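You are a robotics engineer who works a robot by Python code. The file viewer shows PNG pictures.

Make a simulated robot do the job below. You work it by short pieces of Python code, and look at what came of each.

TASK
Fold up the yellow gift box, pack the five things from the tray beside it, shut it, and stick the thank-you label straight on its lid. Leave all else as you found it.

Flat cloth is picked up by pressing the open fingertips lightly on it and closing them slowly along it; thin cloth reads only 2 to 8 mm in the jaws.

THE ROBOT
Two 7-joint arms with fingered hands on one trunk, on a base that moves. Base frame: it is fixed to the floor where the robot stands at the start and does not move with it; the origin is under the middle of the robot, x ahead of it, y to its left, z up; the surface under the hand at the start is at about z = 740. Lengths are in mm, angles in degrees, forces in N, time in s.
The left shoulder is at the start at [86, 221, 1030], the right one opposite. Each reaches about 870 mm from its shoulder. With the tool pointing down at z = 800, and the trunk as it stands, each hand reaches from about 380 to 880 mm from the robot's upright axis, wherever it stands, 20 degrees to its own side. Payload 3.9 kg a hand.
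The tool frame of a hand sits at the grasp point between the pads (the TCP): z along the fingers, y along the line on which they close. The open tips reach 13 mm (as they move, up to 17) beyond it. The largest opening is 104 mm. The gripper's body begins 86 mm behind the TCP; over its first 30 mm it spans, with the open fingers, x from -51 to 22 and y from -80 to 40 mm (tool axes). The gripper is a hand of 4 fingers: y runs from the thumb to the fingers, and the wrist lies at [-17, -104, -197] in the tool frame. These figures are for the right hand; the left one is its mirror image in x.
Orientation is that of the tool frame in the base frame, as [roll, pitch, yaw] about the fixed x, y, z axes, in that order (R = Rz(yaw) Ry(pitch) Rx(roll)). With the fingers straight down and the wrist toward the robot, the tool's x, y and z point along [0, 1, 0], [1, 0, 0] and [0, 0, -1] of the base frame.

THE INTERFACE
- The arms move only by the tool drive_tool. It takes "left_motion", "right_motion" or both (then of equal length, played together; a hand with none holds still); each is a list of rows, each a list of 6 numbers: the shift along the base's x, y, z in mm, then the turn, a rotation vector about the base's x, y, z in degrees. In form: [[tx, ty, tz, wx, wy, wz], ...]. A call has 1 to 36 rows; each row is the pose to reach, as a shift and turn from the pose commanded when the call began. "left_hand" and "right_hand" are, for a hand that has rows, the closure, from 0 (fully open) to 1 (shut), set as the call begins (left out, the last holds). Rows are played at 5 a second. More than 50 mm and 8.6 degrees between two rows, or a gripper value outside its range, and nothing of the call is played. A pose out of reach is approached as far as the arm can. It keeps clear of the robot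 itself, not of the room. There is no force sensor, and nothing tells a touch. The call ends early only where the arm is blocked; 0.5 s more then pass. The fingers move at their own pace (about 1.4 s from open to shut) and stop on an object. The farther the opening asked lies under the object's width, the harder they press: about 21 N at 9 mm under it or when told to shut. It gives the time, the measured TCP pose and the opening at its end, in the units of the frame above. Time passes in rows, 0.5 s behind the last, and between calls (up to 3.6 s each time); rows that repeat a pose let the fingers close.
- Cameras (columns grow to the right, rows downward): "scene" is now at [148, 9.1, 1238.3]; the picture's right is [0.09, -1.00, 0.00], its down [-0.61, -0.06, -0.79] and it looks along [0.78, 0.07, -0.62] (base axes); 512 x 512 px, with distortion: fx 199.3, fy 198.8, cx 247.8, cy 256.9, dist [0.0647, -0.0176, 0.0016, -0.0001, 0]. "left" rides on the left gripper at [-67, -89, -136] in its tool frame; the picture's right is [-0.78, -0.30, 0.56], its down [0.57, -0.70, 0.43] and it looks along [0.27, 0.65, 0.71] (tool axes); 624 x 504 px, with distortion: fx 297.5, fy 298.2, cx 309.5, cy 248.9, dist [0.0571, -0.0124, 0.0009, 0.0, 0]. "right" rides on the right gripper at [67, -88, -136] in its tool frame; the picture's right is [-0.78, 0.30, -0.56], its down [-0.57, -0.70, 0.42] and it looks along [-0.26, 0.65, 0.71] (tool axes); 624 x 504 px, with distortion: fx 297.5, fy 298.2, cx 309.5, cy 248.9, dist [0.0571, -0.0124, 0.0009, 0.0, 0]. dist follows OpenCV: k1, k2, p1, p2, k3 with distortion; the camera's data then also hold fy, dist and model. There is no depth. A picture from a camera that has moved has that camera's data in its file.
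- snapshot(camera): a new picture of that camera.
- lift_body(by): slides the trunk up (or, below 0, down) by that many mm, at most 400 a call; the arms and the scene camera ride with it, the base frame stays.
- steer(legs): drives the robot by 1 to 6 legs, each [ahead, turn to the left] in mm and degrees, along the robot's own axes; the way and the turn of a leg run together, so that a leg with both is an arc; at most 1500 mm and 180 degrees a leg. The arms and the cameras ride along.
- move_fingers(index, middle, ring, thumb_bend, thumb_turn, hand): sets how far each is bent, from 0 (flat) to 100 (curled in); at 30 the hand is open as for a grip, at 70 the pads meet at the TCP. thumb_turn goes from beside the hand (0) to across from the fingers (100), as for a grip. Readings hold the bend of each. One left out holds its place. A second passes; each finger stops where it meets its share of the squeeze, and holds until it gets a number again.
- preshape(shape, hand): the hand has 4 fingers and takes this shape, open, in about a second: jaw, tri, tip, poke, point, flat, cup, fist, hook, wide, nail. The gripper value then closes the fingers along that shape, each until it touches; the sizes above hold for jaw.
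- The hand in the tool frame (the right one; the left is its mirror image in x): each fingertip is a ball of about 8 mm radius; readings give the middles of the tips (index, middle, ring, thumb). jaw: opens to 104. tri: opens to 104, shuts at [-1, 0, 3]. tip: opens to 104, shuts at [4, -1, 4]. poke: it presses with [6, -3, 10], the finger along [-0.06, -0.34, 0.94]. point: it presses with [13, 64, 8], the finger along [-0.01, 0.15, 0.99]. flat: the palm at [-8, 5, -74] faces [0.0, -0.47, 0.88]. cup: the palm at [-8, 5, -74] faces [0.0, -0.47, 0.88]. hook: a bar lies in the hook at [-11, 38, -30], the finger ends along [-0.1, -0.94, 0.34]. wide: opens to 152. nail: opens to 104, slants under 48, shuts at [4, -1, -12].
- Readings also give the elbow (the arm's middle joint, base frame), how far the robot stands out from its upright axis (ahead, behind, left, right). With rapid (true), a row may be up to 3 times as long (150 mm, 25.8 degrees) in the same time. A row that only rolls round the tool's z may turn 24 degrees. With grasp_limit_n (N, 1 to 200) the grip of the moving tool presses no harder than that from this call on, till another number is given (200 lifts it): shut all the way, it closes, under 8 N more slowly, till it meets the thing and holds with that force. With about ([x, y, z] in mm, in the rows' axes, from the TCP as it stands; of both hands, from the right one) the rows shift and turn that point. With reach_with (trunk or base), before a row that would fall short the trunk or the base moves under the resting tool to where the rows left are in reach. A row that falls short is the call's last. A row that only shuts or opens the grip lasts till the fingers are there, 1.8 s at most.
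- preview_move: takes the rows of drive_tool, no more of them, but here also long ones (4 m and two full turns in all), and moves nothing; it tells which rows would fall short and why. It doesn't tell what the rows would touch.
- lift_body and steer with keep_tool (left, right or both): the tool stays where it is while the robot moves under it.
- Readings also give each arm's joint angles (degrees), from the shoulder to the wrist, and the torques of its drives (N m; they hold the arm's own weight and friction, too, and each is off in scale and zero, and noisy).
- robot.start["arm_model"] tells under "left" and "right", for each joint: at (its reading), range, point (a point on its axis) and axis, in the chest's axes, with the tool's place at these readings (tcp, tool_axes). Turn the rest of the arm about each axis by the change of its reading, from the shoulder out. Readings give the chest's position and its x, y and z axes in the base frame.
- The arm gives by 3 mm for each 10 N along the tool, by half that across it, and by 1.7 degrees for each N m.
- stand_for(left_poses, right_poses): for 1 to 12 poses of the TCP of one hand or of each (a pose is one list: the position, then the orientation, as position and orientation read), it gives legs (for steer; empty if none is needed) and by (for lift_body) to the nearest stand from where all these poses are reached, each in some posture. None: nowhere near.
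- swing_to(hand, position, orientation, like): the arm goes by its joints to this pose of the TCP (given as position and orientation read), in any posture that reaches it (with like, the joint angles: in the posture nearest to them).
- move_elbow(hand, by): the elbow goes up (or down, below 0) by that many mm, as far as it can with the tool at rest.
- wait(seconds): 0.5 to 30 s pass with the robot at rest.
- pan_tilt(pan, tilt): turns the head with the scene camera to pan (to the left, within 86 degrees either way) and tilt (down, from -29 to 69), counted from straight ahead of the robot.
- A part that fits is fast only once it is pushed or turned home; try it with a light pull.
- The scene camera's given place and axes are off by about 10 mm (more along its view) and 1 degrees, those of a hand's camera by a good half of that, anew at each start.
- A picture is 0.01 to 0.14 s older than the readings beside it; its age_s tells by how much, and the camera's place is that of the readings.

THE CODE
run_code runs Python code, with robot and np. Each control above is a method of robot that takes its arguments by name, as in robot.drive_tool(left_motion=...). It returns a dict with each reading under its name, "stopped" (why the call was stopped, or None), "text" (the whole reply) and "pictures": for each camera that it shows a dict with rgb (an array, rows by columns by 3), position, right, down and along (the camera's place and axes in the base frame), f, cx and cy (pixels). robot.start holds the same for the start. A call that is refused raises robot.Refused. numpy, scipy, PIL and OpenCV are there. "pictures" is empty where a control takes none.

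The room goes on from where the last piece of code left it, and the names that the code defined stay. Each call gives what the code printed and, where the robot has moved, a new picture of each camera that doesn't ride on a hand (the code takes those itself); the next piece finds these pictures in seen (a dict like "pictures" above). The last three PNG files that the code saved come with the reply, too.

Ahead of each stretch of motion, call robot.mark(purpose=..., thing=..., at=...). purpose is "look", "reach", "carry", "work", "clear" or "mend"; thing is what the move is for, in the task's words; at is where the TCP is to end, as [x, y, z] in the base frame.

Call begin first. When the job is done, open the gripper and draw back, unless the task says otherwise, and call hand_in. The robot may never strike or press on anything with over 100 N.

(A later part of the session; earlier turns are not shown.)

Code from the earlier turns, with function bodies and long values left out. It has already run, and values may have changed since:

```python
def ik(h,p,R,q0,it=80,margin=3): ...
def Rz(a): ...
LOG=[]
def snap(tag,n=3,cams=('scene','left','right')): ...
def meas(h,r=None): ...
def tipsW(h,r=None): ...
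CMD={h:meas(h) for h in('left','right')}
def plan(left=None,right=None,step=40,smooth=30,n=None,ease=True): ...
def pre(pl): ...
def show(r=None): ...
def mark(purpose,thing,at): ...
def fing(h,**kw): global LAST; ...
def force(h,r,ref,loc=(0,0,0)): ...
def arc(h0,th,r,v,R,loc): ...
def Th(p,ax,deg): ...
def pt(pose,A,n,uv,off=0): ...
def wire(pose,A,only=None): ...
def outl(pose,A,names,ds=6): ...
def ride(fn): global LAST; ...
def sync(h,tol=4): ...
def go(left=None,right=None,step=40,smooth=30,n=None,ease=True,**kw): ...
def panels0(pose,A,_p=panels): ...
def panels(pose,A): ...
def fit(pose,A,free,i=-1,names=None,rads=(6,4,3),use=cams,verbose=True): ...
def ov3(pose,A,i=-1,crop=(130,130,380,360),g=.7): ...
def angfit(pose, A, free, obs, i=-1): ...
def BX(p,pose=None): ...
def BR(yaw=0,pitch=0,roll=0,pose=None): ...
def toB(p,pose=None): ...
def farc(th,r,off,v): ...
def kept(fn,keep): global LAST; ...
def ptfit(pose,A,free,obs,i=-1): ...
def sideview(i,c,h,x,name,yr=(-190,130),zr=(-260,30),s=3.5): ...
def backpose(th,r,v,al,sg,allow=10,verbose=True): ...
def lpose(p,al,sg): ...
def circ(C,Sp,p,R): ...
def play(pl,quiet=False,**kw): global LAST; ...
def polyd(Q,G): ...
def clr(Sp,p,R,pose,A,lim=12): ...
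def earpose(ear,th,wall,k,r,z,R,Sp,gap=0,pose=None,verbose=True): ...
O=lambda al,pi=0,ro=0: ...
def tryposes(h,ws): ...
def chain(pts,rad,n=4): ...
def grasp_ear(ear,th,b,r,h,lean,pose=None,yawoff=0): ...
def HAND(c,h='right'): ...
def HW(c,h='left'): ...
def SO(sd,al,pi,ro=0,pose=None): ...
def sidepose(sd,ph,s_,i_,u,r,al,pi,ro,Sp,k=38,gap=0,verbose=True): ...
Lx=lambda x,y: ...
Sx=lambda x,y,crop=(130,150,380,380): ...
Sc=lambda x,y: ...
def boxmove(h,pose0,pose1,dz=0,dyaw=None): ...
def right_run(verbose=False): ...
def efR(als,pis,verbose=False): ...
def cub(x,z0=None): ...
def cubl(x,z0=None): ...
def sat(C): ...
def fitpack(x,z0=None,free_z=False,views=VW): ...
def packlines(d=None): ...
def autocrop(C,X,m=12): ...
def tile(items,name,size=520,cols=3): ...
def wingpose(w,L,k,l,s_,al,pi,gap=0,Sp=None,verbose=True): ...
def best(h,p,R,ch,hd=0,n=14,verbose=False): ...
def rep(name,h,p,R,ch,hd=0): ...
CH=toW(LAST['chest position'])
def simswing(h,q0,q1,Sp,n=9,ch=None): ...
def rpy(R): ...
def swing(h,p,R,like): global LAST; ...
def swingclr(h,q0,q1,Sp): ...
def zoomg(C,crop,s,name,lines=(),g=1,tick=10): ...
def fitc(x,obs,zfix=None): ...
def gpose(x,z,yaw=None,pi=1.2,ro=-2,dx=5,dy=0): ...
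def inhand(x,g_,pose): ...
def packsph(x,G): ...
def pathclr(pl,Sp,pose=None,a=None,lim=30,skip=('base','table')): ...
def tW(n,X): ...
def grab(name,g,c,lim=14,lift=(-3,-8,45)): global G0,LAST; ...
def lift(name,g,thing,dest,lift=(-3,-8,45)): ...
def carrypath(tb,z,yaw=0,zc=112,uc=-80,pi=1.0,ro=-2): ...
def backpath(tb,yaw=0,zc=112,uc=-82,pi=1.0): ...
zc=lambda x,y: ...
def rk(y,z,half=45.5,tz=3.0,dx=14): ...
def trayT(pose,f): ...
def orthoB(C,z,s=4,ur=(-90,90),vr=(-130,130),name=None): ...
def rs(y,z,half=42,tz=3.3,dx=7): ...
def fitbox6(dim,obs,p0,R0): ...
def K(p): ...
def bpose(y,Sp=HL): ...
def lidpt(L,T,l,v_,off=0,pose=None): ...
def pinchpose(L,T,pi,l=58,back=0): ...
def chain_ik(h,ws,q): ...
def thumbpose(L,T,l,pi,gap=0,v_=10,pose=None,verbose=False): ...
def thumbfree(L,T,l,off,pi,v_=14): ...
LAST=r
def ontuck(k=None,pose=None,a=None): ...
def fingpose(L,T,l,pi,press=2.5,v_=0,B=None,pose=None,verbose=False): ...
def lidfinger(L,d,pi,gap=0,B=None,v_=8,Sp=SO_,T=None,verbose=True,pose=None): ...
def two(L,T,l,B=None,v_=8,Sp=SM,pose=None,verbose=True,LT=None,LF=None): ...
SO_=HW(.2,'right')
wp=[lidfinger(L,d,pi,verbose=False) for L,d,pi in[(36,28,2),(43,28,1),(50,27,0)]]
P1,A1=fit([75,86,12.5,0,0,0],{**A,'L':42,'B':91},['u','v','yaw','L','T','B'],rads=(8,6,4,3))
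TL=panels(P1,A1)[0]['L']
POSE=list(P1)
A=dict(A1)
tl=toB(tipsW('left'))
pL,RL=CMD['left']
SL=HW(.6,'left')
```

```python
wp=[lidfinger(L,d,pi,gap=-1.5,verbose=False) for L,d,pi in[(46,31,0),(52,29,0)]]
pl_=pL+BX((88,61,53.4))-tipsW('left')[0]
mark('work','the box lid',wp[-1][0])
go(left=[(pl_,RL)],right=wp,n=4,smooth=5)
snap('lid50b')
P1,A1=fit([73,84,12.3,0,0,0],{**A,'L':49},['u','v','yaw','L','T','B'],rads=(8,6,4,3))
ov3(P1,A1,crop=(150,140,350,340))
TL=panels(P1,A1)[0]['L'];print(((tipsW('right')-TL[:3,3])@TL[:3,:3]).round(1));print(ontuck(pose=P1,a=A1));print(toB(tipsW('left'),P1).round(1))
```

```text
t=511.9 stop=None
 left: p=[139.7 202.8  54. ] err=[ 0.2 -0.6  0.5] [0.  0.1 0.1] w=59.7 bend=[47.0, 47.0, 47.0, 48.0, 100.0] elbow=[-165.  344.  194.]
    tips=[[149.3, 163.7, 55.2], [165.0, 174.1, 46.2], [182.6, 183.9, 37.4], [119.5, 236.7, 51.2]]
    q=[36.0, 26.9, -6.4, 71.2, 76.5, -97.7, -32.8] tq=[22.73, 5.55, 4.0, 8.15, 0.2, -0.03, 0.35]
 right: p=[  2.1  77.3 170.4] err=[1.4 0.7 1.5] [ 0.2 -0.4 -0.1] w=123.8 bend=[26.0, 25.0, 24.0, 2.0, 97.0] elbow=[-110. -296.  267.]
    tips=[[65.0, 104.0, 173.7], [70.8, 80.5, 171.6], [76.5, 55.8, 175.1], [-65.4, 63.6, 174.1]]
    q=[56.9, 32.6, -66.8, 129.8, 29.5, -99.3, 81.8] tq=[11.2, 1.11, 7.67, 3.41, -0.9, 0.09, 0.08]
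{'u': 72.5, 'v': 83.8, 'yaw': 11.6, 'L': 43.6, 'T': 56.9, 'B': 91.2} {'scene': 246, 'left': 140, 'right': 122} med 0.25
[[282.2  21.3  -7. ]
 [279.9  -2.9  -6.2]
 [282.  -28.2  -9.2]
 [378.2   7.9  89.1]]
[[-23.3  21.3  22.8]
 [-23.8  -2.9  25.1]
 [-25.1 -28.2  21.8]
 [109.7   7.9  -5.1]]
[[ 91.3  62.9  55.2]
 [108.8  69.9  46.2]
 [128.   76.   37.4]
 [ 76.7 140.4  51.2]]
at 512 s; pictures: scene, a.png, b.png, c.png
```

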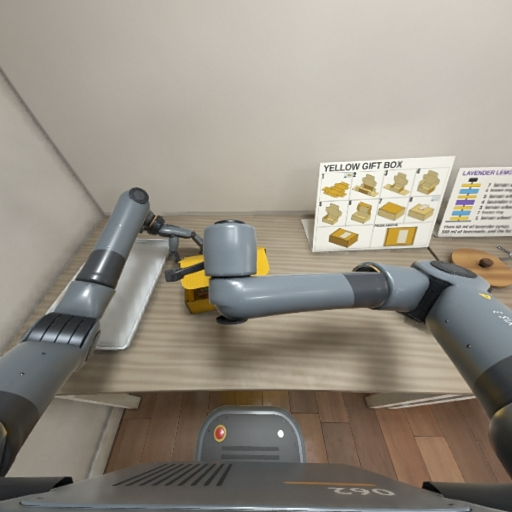

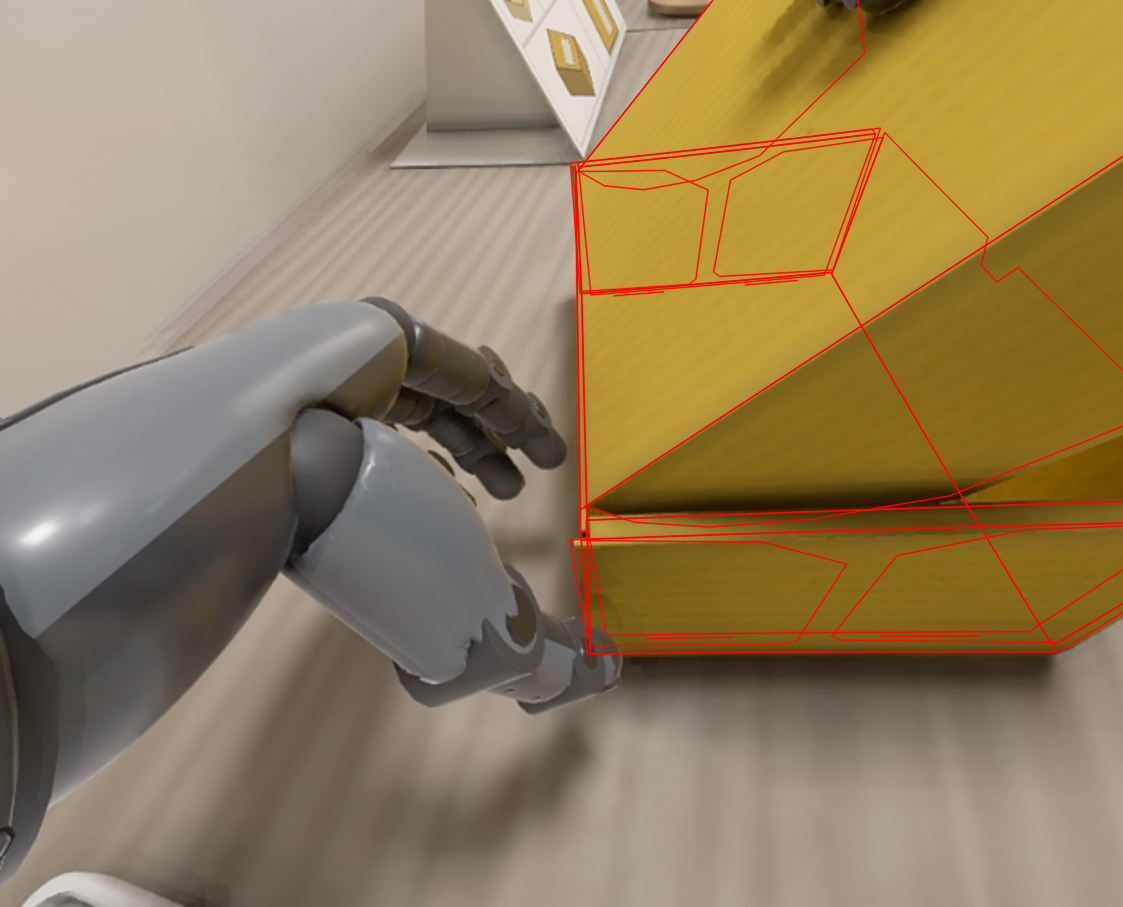

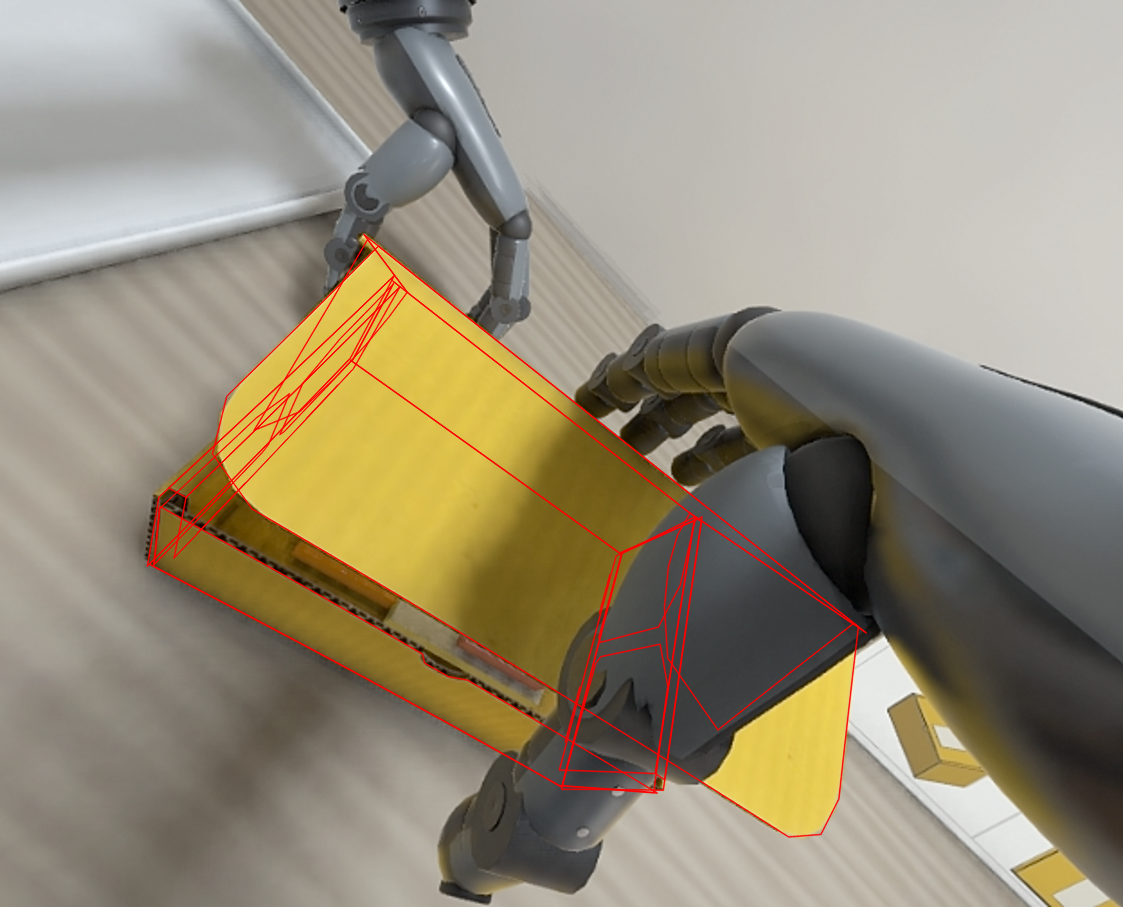

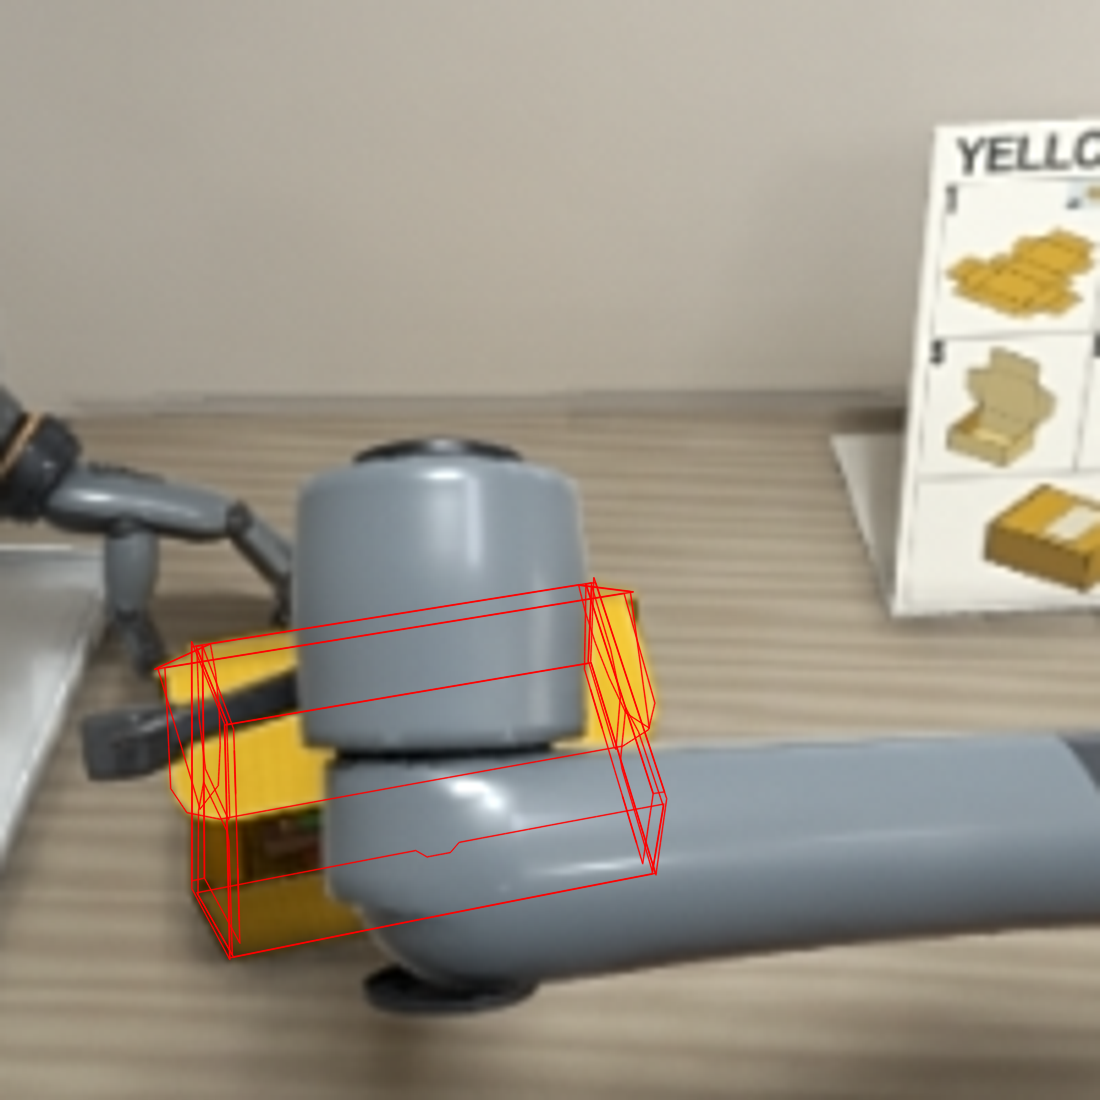

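```python
POSE=list(P1);A=dict(A1)
p,R=meas('right');LOC=(tipsW('right')-p)@R;print(LOC.round(1));print(SO_[[12,25,38,51],:3].round(1))
print(toB(p).round(1),toB(CMD['right'][0]).round(1))
# thumb tip local vs bend from the log
dat=set()
for d in LOG:
    r=d['r']
    try:
        b=r['right_bend'];pp,RR=meas('right',r);l=(tipsW('right',r)-pp)@RR
        if b[4]>90:dat.add((b[3],)+tuple(l[3].round().tolist()))
    except Exception as e:pass
print(sorted(dat))
```

```text
[[ 13.2  67.   -2.8]
 [-11.   67.9  -0.7]
 [-36.3  68.4  -4.3]
 [  0.4 -68.9  -4.2]]
[[ 13.1  67.8  -3.6]
 [-11.   69.9  -2.4]
 [-36.1  69.5  -6.8]
 [  0.  -69.2  -3.6]]
[-70.2   7.8 170.4] [-71.7   7.4 168.9]
[(0.0, -1.0, -81.0, -12.0), (0.0, 0.0, -84.0, -15.0), (0.0, -0.0, -84.0, -14.0), (1.0, -0.0, -72.0, -5.0), (2.0, 0.0, -69.0, -4.0), (3.0, 0.0, -69.0, -4.0), (30.0, 0.0, -60.0, 1.0), (30.0, -0.0, -60.0, 2.0), (35.0, -0.0, -60.0, 1.0), (36.0, -0.0, -60.0, 1.0), (37.0, -0.0, -45.0, 5.0), (40.0, -1.0, -37.0, -6.0), (40.0, 0.0, -39.0, -6.0), (40.0, 0.0, -38.0, -7.0), (40.0, 0.0, -38.0, -6.0), (40.0, 0.0, -37.0, -7.0), (40.0, 0.0, -37.0, -6.0), (40.0, 1.0, -39.0, -5.0), (41.0, -0.0, -45.0, 3.0), (44.0, 0.0, -44.0, 3.0), (44.0, 0.0, -42.0, 4.0), (45.0, -1.0, -42.0, 3.0), (46.0, 0.0, -44.0, 3.0), (47.0, -0.0, -40.0, 3.0), (47.0, -0.0, -27.0, -13.0), (48.0, -0.0, -27.0, -13.0), (48.0, 0.0, -26.0, -12.0), (49.0, 0.0, -26.0, -12.0), (50.0, -0.0, -31.0, 3.0), (50.0, 1.0, -25.0, -14.0), (50.0, 1.0, -25.0, -13.0), (50.0, 1.0, -24.0, -14.0), (50.0, 1.0, -24.0, -13.0), (67.0, 6.0, -11.0, 2.0), (68.0, -5.0, -9.0, 2.0), (68.0, -1.0, -10.0, 2.0), (68.0, -0.0, -9.0, 2.0), (68.0, 1.0, -10.0, 2.0), (68.0, 6.0, -10.0, 3.0), (69.0, -7.0, -7.0, 1.0), (69.0, -5.0, -7.0, 1.0), (69.0, 0.0, -10.0, 3.0), (69.0, 0.0, -9.0, 2.0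), (70.0, -0.0, -8.0, 1.0), (70.0, 0.0, -7.0, 2.0), (70.0, 0.0, -7.0, 3.0), (72.0, 5.0, -6.0, 3.0)]
at 512 s; pictures: none, as the robot has not moved
```

```python
SR=SO_.copy()
for k,l in zip((12,25,38,51),LOC):
    dlt=l-SR[k,:3]
    for j in range(13):SR[k-j,:3]+=dlt*(1-j/12)
for L,d,pi in[(43.6,34,0),(52,28,0),(52,28,-3),(52,25,-3),(53,26,-2)]:
    p,R=lidfinger(L,d,pi,gap=-3.2,Sp=SR)
    TT=panels(POSE,{**A,'L':L})[0]['T']
    print('   ',[(round(float(((p+R@np.array(t)-TT[:3,3])@TT[:3,:3])[0]-314)),round(float(-((p+R@np.array(t)-TT[:3,3])@TT[:3,:3])[2]))) for t in[(0,-60,1),(0,-45,4),(0,-31,4),(0,-22,3.5),(0,-15,3)]])
SC=SR.copy();SC[39:52]=HAND(.88,'right')[39:52];print(SC[51])
for s in [(52,62,60),(52,72,60),(52,85,57),(52,98,54),(53,107,52),(59,107,52),(64,105,50),(70,100,45)]:
    two(*s,Sp=SC)
```

```text
(43.6, 34, 0) [-70.   8. 171.] thumb l,off 109 6 {'L': (25, -3.2), 'T': (47, 17.3)}
    [(102, -1), (87, -7), (74, -9), (65, -11), (58, -12)]
(52, 28, 0) [-87.   8. 162.] thumb l,off 107 30 {'L': (25, -3.2), 'T': (10, 17.2)}
    [(100, 22), (87, 14), (74, 10), (65, 7), (58, 5)]
(52, 28, -3) [-87.   8. 166.] thumb l,off 104 37 {'L': (25, -3.2), 'T': (10, 17.8)}
    [(98, 29), (85, 20), (72, 15), (64, 11), (57, 9)]
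(52, 25, -3) [-89.   8. 167.] thumb l,off 105 39 {'L': (25, -3.2), 'T': (11, 15.2)}
    [(99, 31), (87, 23), (74, 17), (65, 14), (59, 12)]
(53, 26, -2) [-90.   8. 164.] thumb l,off 105 39 {'L': (25, -3.2), 'T': (11, 16.1)}
    [(99, 30), (86, 22), (73, 16), (65, 13), (58, 11)]
[  0.     -15.12     4.0272   8.    ]
(52, 62, 60) pitch 4 d 23 thumb [-104.    8.  158.] edge [-114.    0.  142.] {'L': (25, 0.0), 'T': (51, 0.3)}
(52, 72, 60) pitch 10 d 25 thumb [-100.    8.  148.] edge [-107.    0.  131.] {'L': (25, 0.0), 'T': (51, 0.3)}
(52, 85, 57) pitch 12 d 36 thumb [-91.   8. 139.] edge [-96.  -0. 118.] {'L': (25, 0.0), 'T': (51, 0.3)}
(52, 98, 54) pitch 11 d 50 thumb [-80.   8. 132.] edge [-82.   0. 108.] {'L': (25, -0.0), 'T': (51, 0.3)}
(53, 107, 52) pitch 10 d 61 thumb [-73.   8. 126.] edge [-71.   0. 101.] {'L': (25, -0.0), 'T': (51, 0.3)}
(59, 107, 52) pitch 16 d 61 thumb [-77.   8. 110.] edge [-73.   0.  85.] {'L': (25, 0.0), 'T': (51, 0.3)}
(64, 105, 50) pitch 19 d 60 thumb [-80.   8.  99.] edge [-75.   0.  72.] {'F': (51, 8.8), 'L': (25, -0.0), 'T': (51, 0.3)}
(70, 100, 45) pitch 20 d 60 thumb [-85.   8.  89.] edge [-80.   0.  57.] {'F': (51, -1.3), 'L': (25, -0.0), 'T': (51, 0.3)}
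at 512 s; pictures: none, as the robot has not moved
```

```python
wp=[lidfinger(52.5,27,-1,gap=-5.2,Sp=SR)]
mark('work','the box lid',wp[-1][0])
go(right=wp,n=3,smooth=5)
snap('lid52')
P1,A1=fit([71,84,11.8,0,0,0],{**A,'L':51},['u','v','yaw','L','T','B'],rads=(8,6,4,3))
ov3(P1,A1,crop=(150,140,350,340))
TL=panels(P1,A1)[0]['L'];print(((tipsW('right')-TL[:3,3])@TL[:3,:3]).round(1));print(ontuck(pose=P1,a=A1));print(toB(tipsW('left'),P1).round(1))
```

```text
(52.5, 27, -1) [-90.   8. 161.] thumb l,off 107 33 {'L': (25, -5.2), 'T': (10, 15.5)}
t=513.0 stop=None
 left: p=[139.8 202.5  54.4] err=[ 0.3 -0.9  0.9] [0.  0.1 0.1] w=59.7 bend=[47.0, 47.0, 47.0, 48.0, 100.0] elbow=[-165.  344.  194.]
    tips=[[149.3, 163.4, 55.6], [165.1, 173.8, 46.6], [182.6, 183.6, 37.8], [119.5, 236.4, 51.6]]
    q=[36.1, 26.9, -6.3, 71.3, 76.5, -97.7, -32.7] tq=[22.12, 5.41, 3.8, 8.38, 0.16, 0.04, 0.34]
 right: p=[-18.4  73.1 162.4] err=[-1.3 -0.5  1. ] [ 0.1 -0.1  0.3] w=123.8 bend=[26.0, 25.0, 24.0, 3.0, 97.0] elbow=[-111. -300.  261.]
    tips=[[44.5, 99.8, 164.2], [51.6, 76.8, 162.1], [56.0, 51.6, 165.6], [-85.8, 59.3, 167.7]]
    q=[56.2, 32.9, -68.3, 132.2, 29.7, -100.6, 83.7] tq=[11.31, 0.76, 7.41, 3.39, -0.81, 0.27, 0.12]
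{'u': 62.1, 'v': 83.2, 'yaw': 12.8, 'L': 50.0, 'T': 55.1, 'B': 91.1} {'scene': 204, 'left': 141, 'right': 124} med 0.26
[[282.7  20.1  -6.5]
 [280.   -3.9  -6. ]
 [283.1 -29.5  -7.9]
 [390.8   9.4  76.2]]
[[-23.2  20.1  21.9]
 [-24.4  -3.9  24.4]
 [-24.2 -29.5  20.8]
 [106.5   9.4 -19.4]]
[[102.8  59.   55.6]
 [120.5  65.6  46.6]
 [139.8  71.3  37.8]
 [ 89.9 136.8  51.6]]
at 513 s; pictures: scene, a.png, b.png, c.png
```

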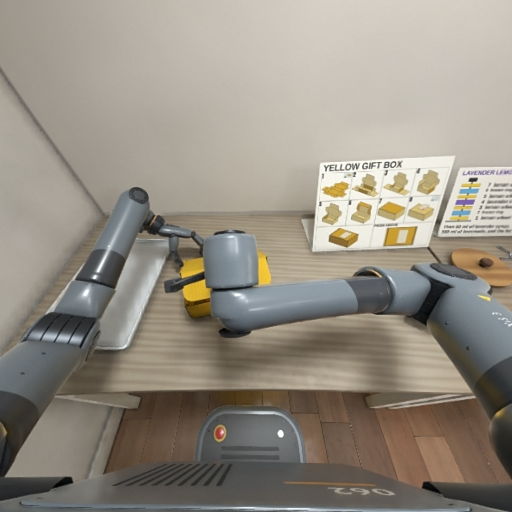

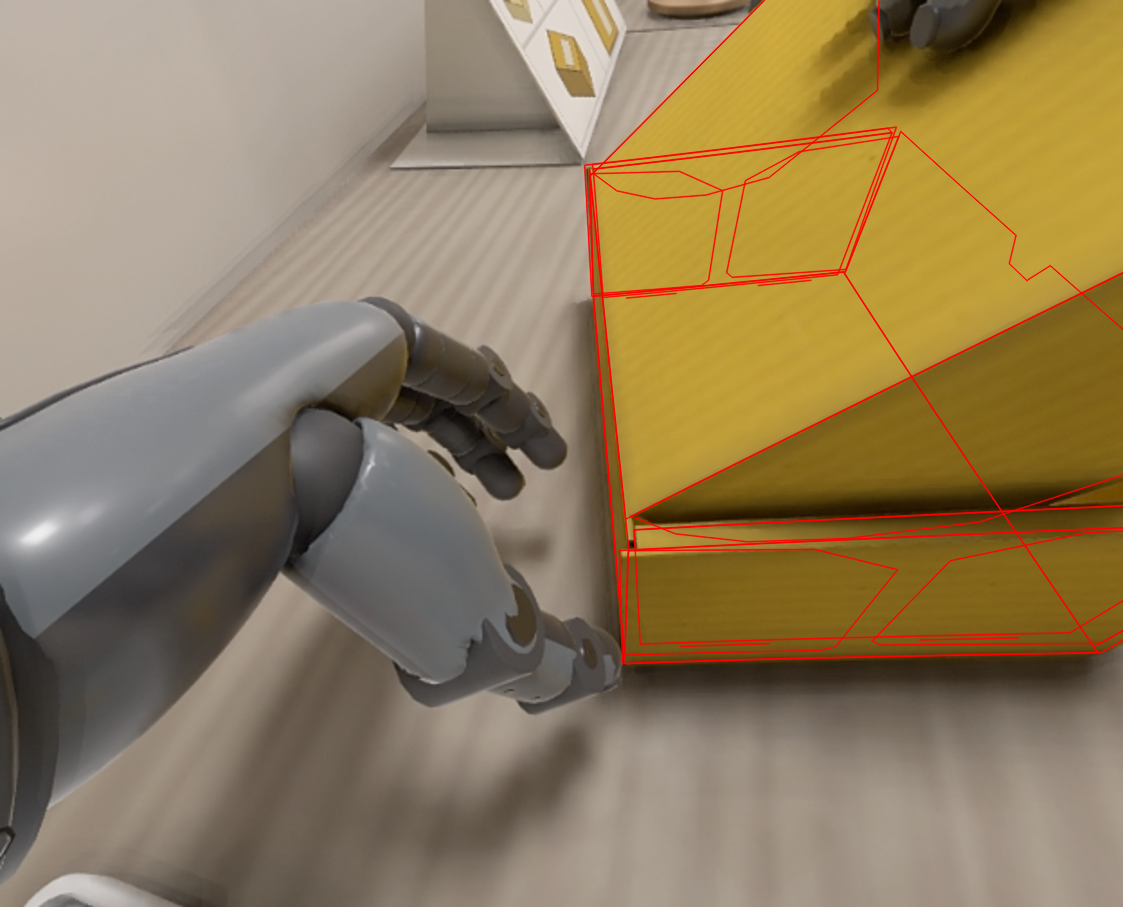

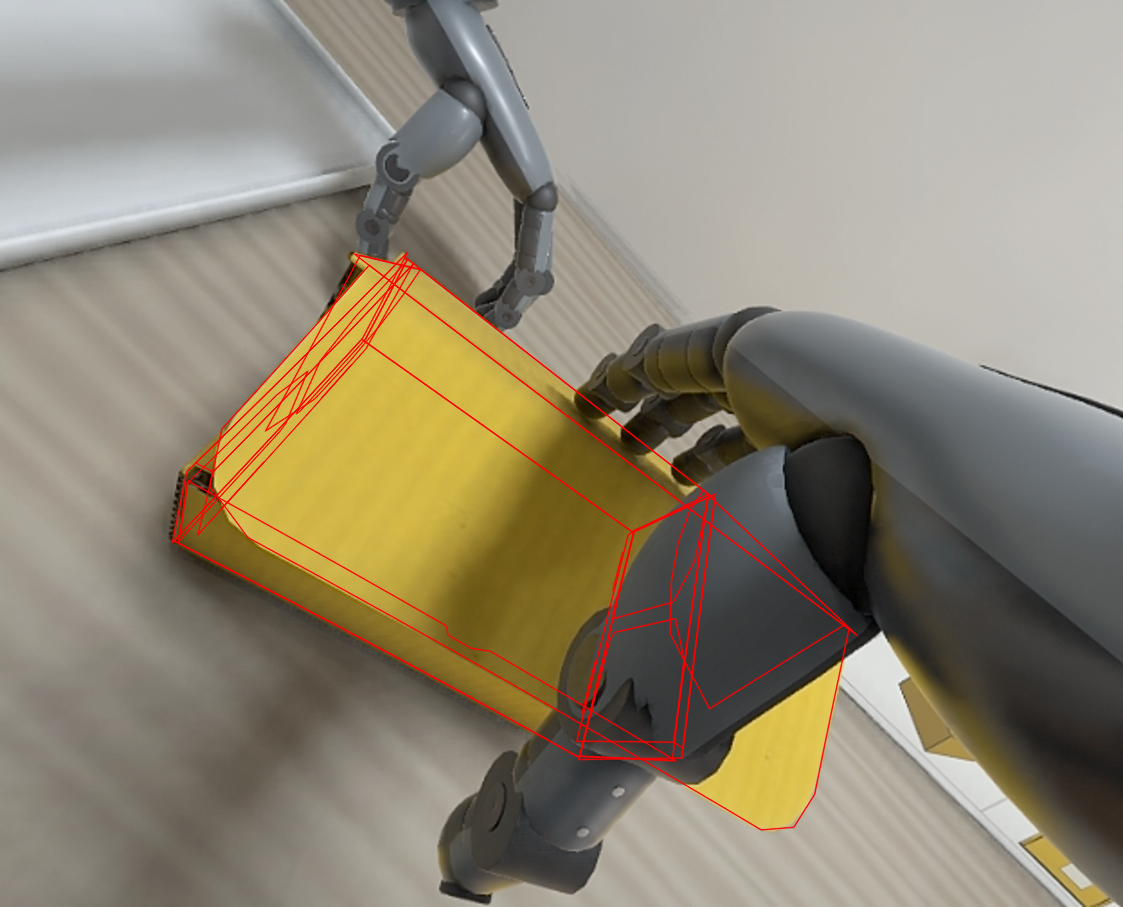

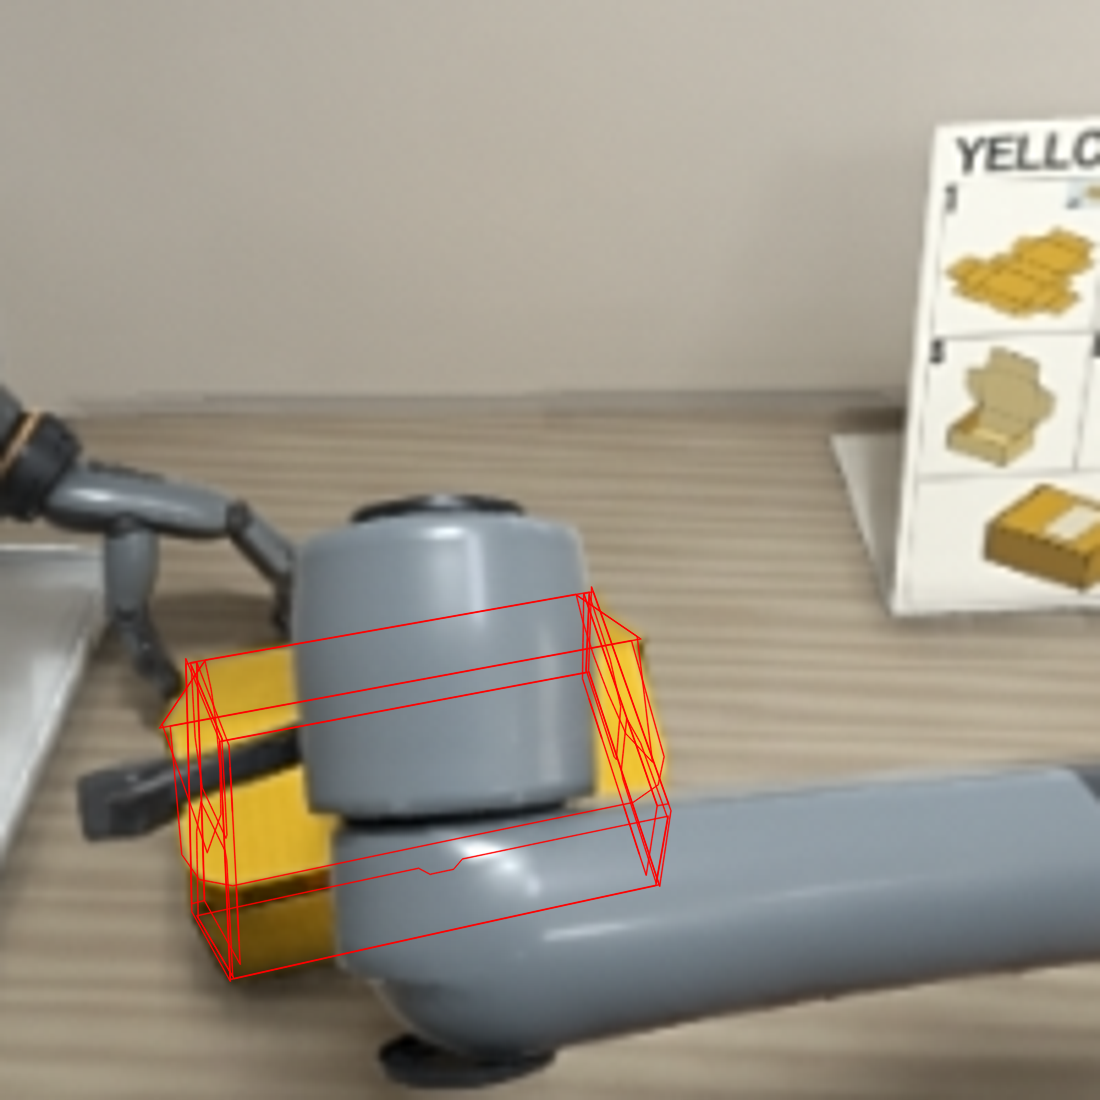

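```python
POSE=list(P1);A=dict(A1)
print(robot.start['arm_model']['right']['joints'] if 'joints' in robot.start['arm_model']['right'] else robot.start['arm_model']['right'])
for L,d,pi in[(50,34,-1),(53,33,-1),(53,33,-5),(52,33,-7),(54,33,-4),(55,33,-3)]:
    p,R=lidfinger(L,d,pi,gap=-3.7,Sp=SR)
    TT=panels(POSE,{**A,'L':L})[0]['T']
    print('   ',[(round(float(((p+R@np.array(t)-TT[:3,3])@TT[:3,:3])[0]-314)),round(float(-((p+R@np.array(t)-TT[:3,3])@TT[:3,:3])[2]))) for t in[(0,-60,1),(0,-45,4),(0,-31,4),(0,-22,3.5),(0,-15,3)]],pre(plan(right=[(p,R)]))[:30], np.round(ik('right',p-CH,R,LAST['right_joint angles'])[0]))
```

```text
{'at': [33.78, 50.8, -5.75, 135.56, 51.22, -112.23, 47.65], 'range': [[-66.0, 170.0], [-23.0, 147.0], [-147.0, 147.0], [2.0, 144.0], [-164.0, 164.0], [-115.0, 115.0], [-172.0, 172.0]], 'point': [[69.8, -153.5, 0.1], [81.2, -222.0, 3.4], [121.4, -285.6, -39.8], [240.7, -427.2, -126.8], [298.1, -363.0, -53.5], [397.0, -245.9, 130.8], [430.1, -245.9, 86.9]], 'axis': [[0.0, -0.9553, 0.2955], [-0.8311, -0.1643, -0.5313], [0.4631, -0.7334, -0.4977], [-0.223, -0.6399, 0.7354], [0.27, 0.6843, 0.6773], [0.5906, -0.6733, 0.4449], [0.6018, 0.0002, -0.7986]], 'slides': [False, False, False, False, False, False, False], 'tcp': [501.4, -229.0, -65.7], 'tool_axes': [[-0.0005, 1.0, -0.0002], [1.0, 0.0005, 0.0], [0.0, -0.0002, -1.0]]}
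(50, 34, -1) [-80.   8. 163.] thumb l,off 105 19 {'L': (25, -3.7)}
    [(98, 12), (85, 4), (71, 0), (63, -2), (56, -4)] every row is in reach
right fi [  56.   34.  -68.  133.   30. -100.   83.]
(53, 33, -1) [-84.   8. 158.] thumb l,off 103 27 {'L': (25, -3.7)}
    [(97, 19), (84, 11), (71, 6), (62, 3), (55, 1)] every row is in reach
right fi [  55.   34.  -69.  133.   29. -100.   83.]
(53, 33, -5) [-84.   8. 163.] thumb l,off 100 36 {'L': (25, -3.7)}
    [(94, 27), (81, 18), (68, 13), (60, 9), (53, 7)] every row is in reach
right fi [  56.   33.  -66.  132.   35. -101.   82.]
(52, 33, -7) [-83.   8. 167.] thumb l,off 99 38 {'L': (25, -3.7)}
    [(93, 29), (80, 20), (68, 14), (59, 11), (53, 8)] every row is in reach
right fi [  56.   32.  -64.  131.   38. -102.   81.]
(54, 33, -4) [-86.   8. 160.] thumb l,off 100 36 {'L': (25, -3.7)}
    [(94, 27), (81, 18), (68, 13), (60, 9), (53, 7)] every row is in reach
right fi [  55.   33.  -67.  132.   33. -101.   82.]
(55, 33, -3) [-87.   8. 157.] thumb l,off 100 36 {'L': (25, -3.7)}
    [(94, 27), (81, 18), (68, 13), (60, 9), (53, 7)] every row is in reach
right fi [  55.   34.  -68.  133.   31. -101.   83.]
at 513 s; pictures: scene
```

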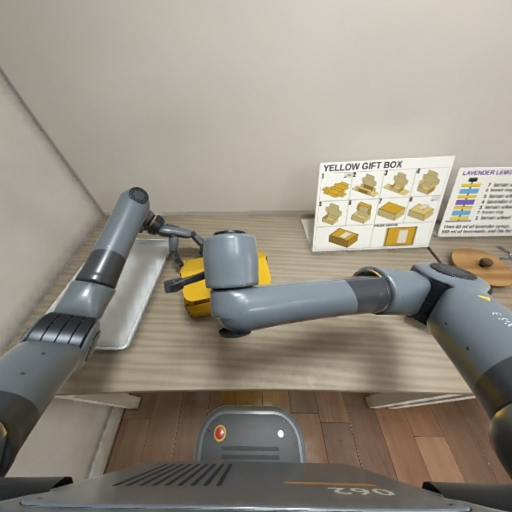

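```python
nB=Rz(POSE[2])@[1,0,0];vB=Rz(POSE[2])@[0,1,0]
wp=[lidfinger(53,34,-6,gap=-4.5,Sp=SR)]
pl_=CMD['left'][0]-14.5*nB+2*vB
mark('work','the box lid',wp[-1][0])
go(left=[(pl_,RL)],right=wp,n=3,smooth=5)
snap('lid53')
P1,A1=fit([61,83,12.8,0,0,0],{**A,'L':52.5},['u','v','yaw','L','T','B'],rads=(8,6,4,3))
ov3(P1,A1,crop=(150,140,350,340))
TL=panels(P1,A1)[0]['L'];print(((tipsW('right')-TL[:3,3])@TL[:3,:3]).round(1));print(ontuck(pose=P1,a=A1));print(toB(tipsW('left'),P1).round(1))
p,R=meas('right');TT=panels(P1,A1)[0]['T']
print([((p+R@np.array(t)-TT[:3,3])@TT[:3,:3]-[314,0,0]).round().tolist() for t in[(0,-60,1),(0,-45,4),(0,-31,4),(0,-22,3.5),(0,-15,3)]])
```

```text
(53, 34, -6) [-84.   8. 163.] thumb l,off 99 36 {'L': (25, -4.5)}
t=514.1 stop=None
 left: p=[124.9 202.4  51.8] err=[ 0.   0.2 -1.7] [0.1 0.  0.2] w=59.7 bend=[47.0, 47.0, 47.0, 48.0, 100.0] elbow=[-181.  348.  186.]
    tips=[[134.6, 163.3, 53.0], [150.3, 173.7, 44.0], [167.8, 183.6, 35.3], [104.6, 236.2, 49.0]]
    q=[32.5, 27.1, -5.8, 76.8, 76.6, -98.0, -30.8] tq=[21.88, 5.21, 3.87, 7.85, 0.19, 0.01, 0.28]
 right: p=[-21.6  71.7 164. ] err=[-0.2 -0.8  0.9] [-0.1 -0.2  0.2] w=123.8 bend=[26.0, 25.0, 24.0, 2.0, 97.0] elbow=[-113. -293.  263.]
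    tips=[[40.9, 98.9, 159.0], [48.1, 76.7, 157.8], [53.3, 51.7, 161.4], [-88.1, 56.9, 175.2]]
    q=[56.3, 32.2, -65.1, 131.2, 36.3, -101.8, 81.2] tq=[11.04, 1.14, 7.74, 3.38, -0.83, 0.05, -0.02]
{'u': 62.5, 'v': 85.4, 'yaw': 12.9, 'L': 50.4, 'T': 53.2, 'B': 93.1} {'scene': 206, 'left': 175, 'right': 134} med 0.37
[[280.7  18.   -6.6]
 [278.4  -5.2  -6.8]
 [281.  -30.8  -9.4]
 [399.    5.8  60.7]]
[[-25.2  18.   22.7]
 [-26.8  -5.2  24.4]
 [-27.3 -30.8  20.8]
 [ 99.5   5.8 -31.8]]
[[ 87.6  59.8  53. ]
 [105.3  66.4  44. ]
 [124.6  72.2  35.3]
 [ 74.7 137.6  49. ]]
[[93.0, 5.0, -24.0], [81.0, 5.0, -15.0], [68.0, 5.0, -10.0], [59.0, 5.0, -7.0], [53.0, 5.0, -4.0]]
at 514 s; pictures: scene, a.png, b.png, c.png
```

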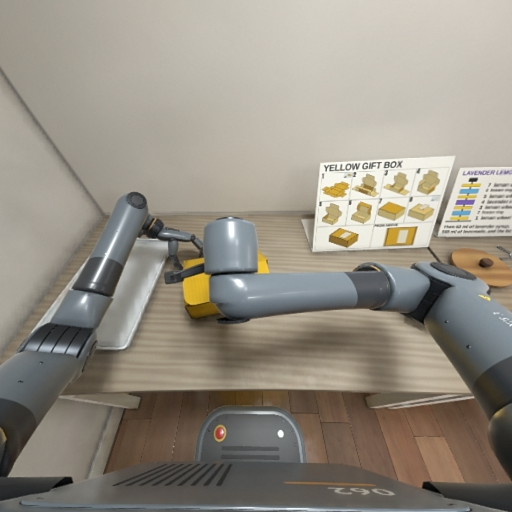

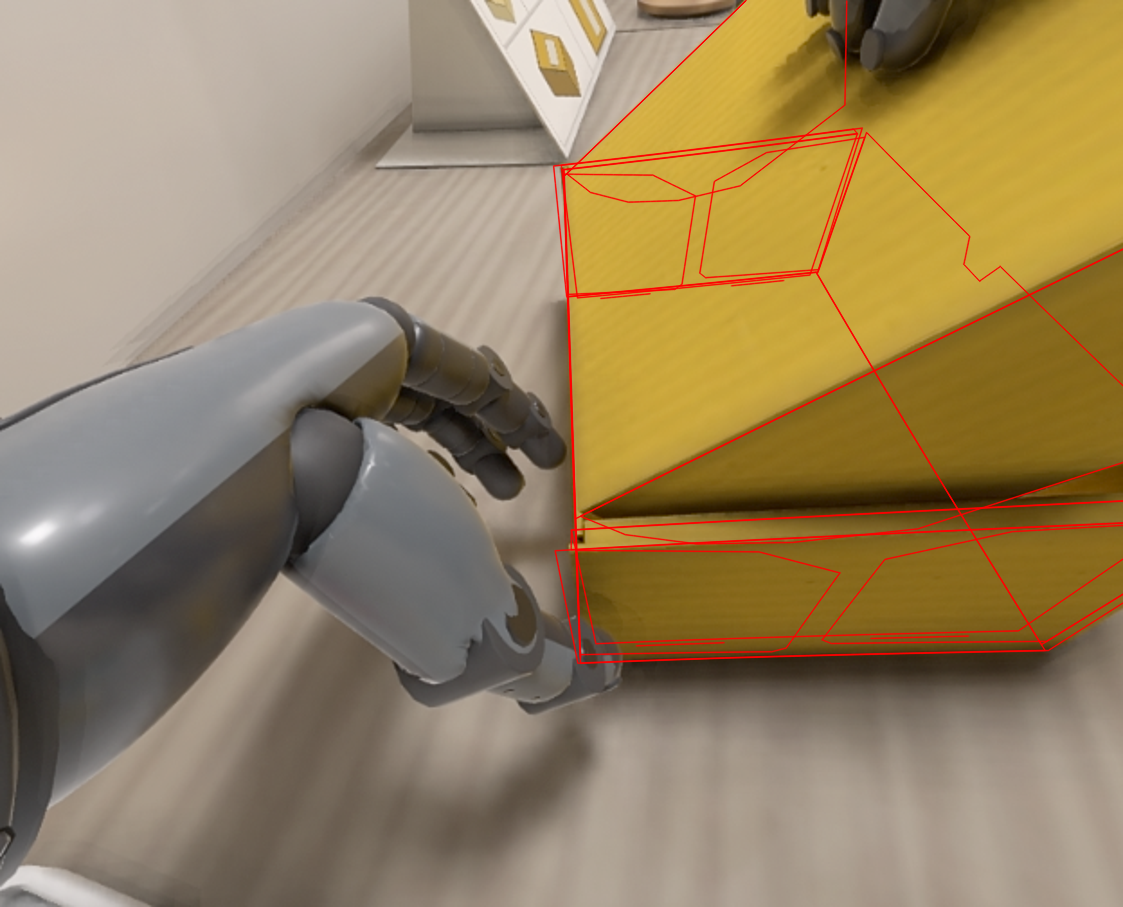

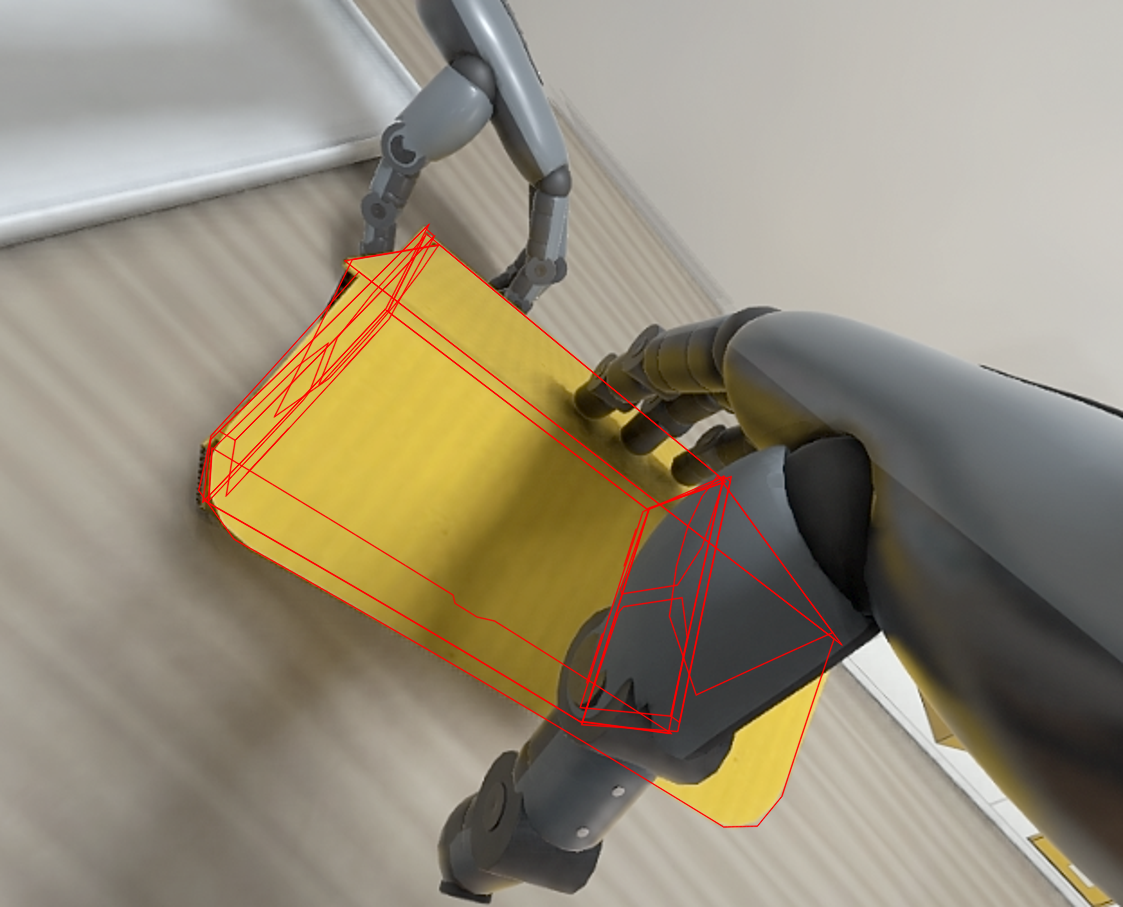

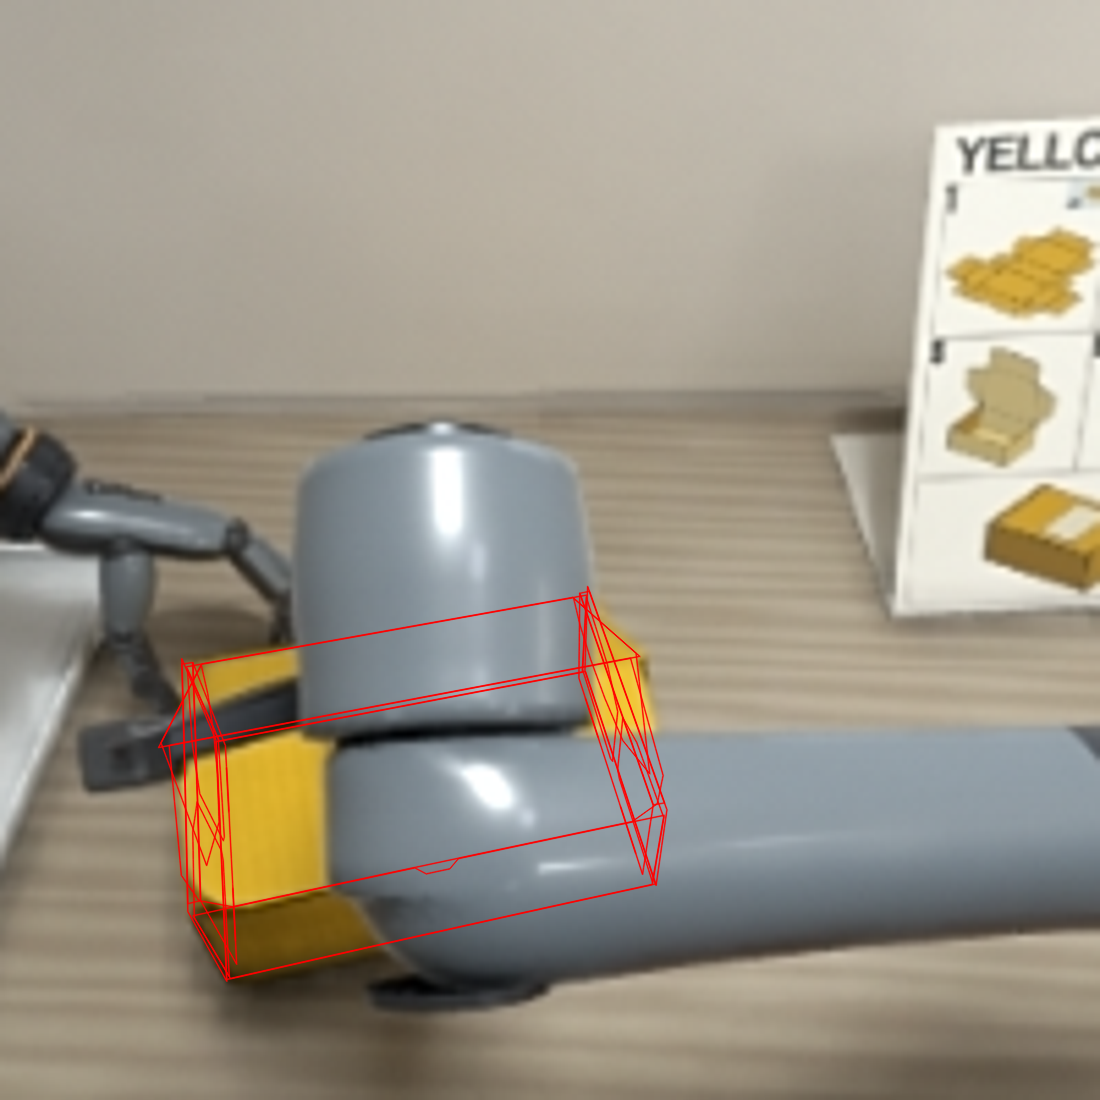

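```python
mark('work','the box lid\'s front flap',CMD['right'][0])
fing('right',thumb_bend=63);show()
snap('thumb_on')
P1,A1=fit([62,84,12.8,0,0,0],{**A1,'L':51,'T':58,'B':92},['u','v','yaw','L','T','B'],rads=(8,6,4,3))
ov3(P1,A1,crop=(150,140,350,340))
TL=panels(P1,A1)[0]['L'];print(((tipsW('right')-TL[:3,3])@TL[:3,:3]).round(1));print(ontuck(pose=P1,a=A1));print(toB(tipsW('left'),P1).round(1))
p,R=meas('right');LOC=(tipsW('right')-p)@R;print(LOC.round(1))
```

```text
t=515.6 stop=None
 left: p=[125.  202.1  51.8] err=[ 0.1 -0.  -1.7] [0.1 0.  0.1] w=59.7 bend=[47.0, 47.0, 47.0, 48.0, 100.0] elbow=[-176.  348.  184.]
    tips=[[134.6, 163.1, 53.0], [150.3, 173.4, 44.0], [167.9, 183.3, 35.3], [104.7, 236.1, 49.0]]
    q=[32.5, 27.1, -5.8, 76.7, 76.6, -98.1, -30.8] tq=[21.03, 5.13, 3.75, 8.14, 0.14, 0.14, 0.31]
 right: p=[-21.2  71.8 164.3] err=[ 0.2 -0.6  1.2] [-0.2 -0.1  0.2] w=88.7 bend=[27.0, 25.0, 24.0, 37.0, 97.0] elbow=[-111. -295.  266.]
    tips=[[41.3, 99.0, 159.2], [47.5, 76.1, 157.6], [53.7, 51.8, 161.7], [-57.7, 67.7, 162.0]]
    q=[56.3, 32.1, -65.0, 131.0, 36.3, -101.8, 81.2] tq=[11.37, 1.2, 7.9, 3.14, -0.94, 0.09, 0.06]
{'u': 62.3, 'v': 85.6, 'yaw': 12.9, 'L': 50.5, 'T': 53.0, 'B': 93.0} {'scene': 208, 'left': 175, 'right': 139} med 0.38
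[[280.4  17.7  -6.9]
 [278.8  -6.   -6.2]
 [280.7 -31.1  -9.9]
 [365.4   9.3  52.3]]
[[-25.7  17.7  22.6]
 [-26.1  -6.   24.3]
 [-27.9 -31.1  20.6]
 [ 72.7   9.3  -9.6]]
[[ 87.8  59.3  53. ]
 [105.4  65.9  44. ]
 [124.8  71.6  35.3]
 [ 75.  137.2  49. ]]
[[ 12.5  67.2  -1.8]
 [-11.2  68.2  -0.3]
 [-36.3  68.4  -4.3]
 [  4.1 -36.1   6. ]]
at 516 s; pictures: scene, a.png, b.png, c.png
```

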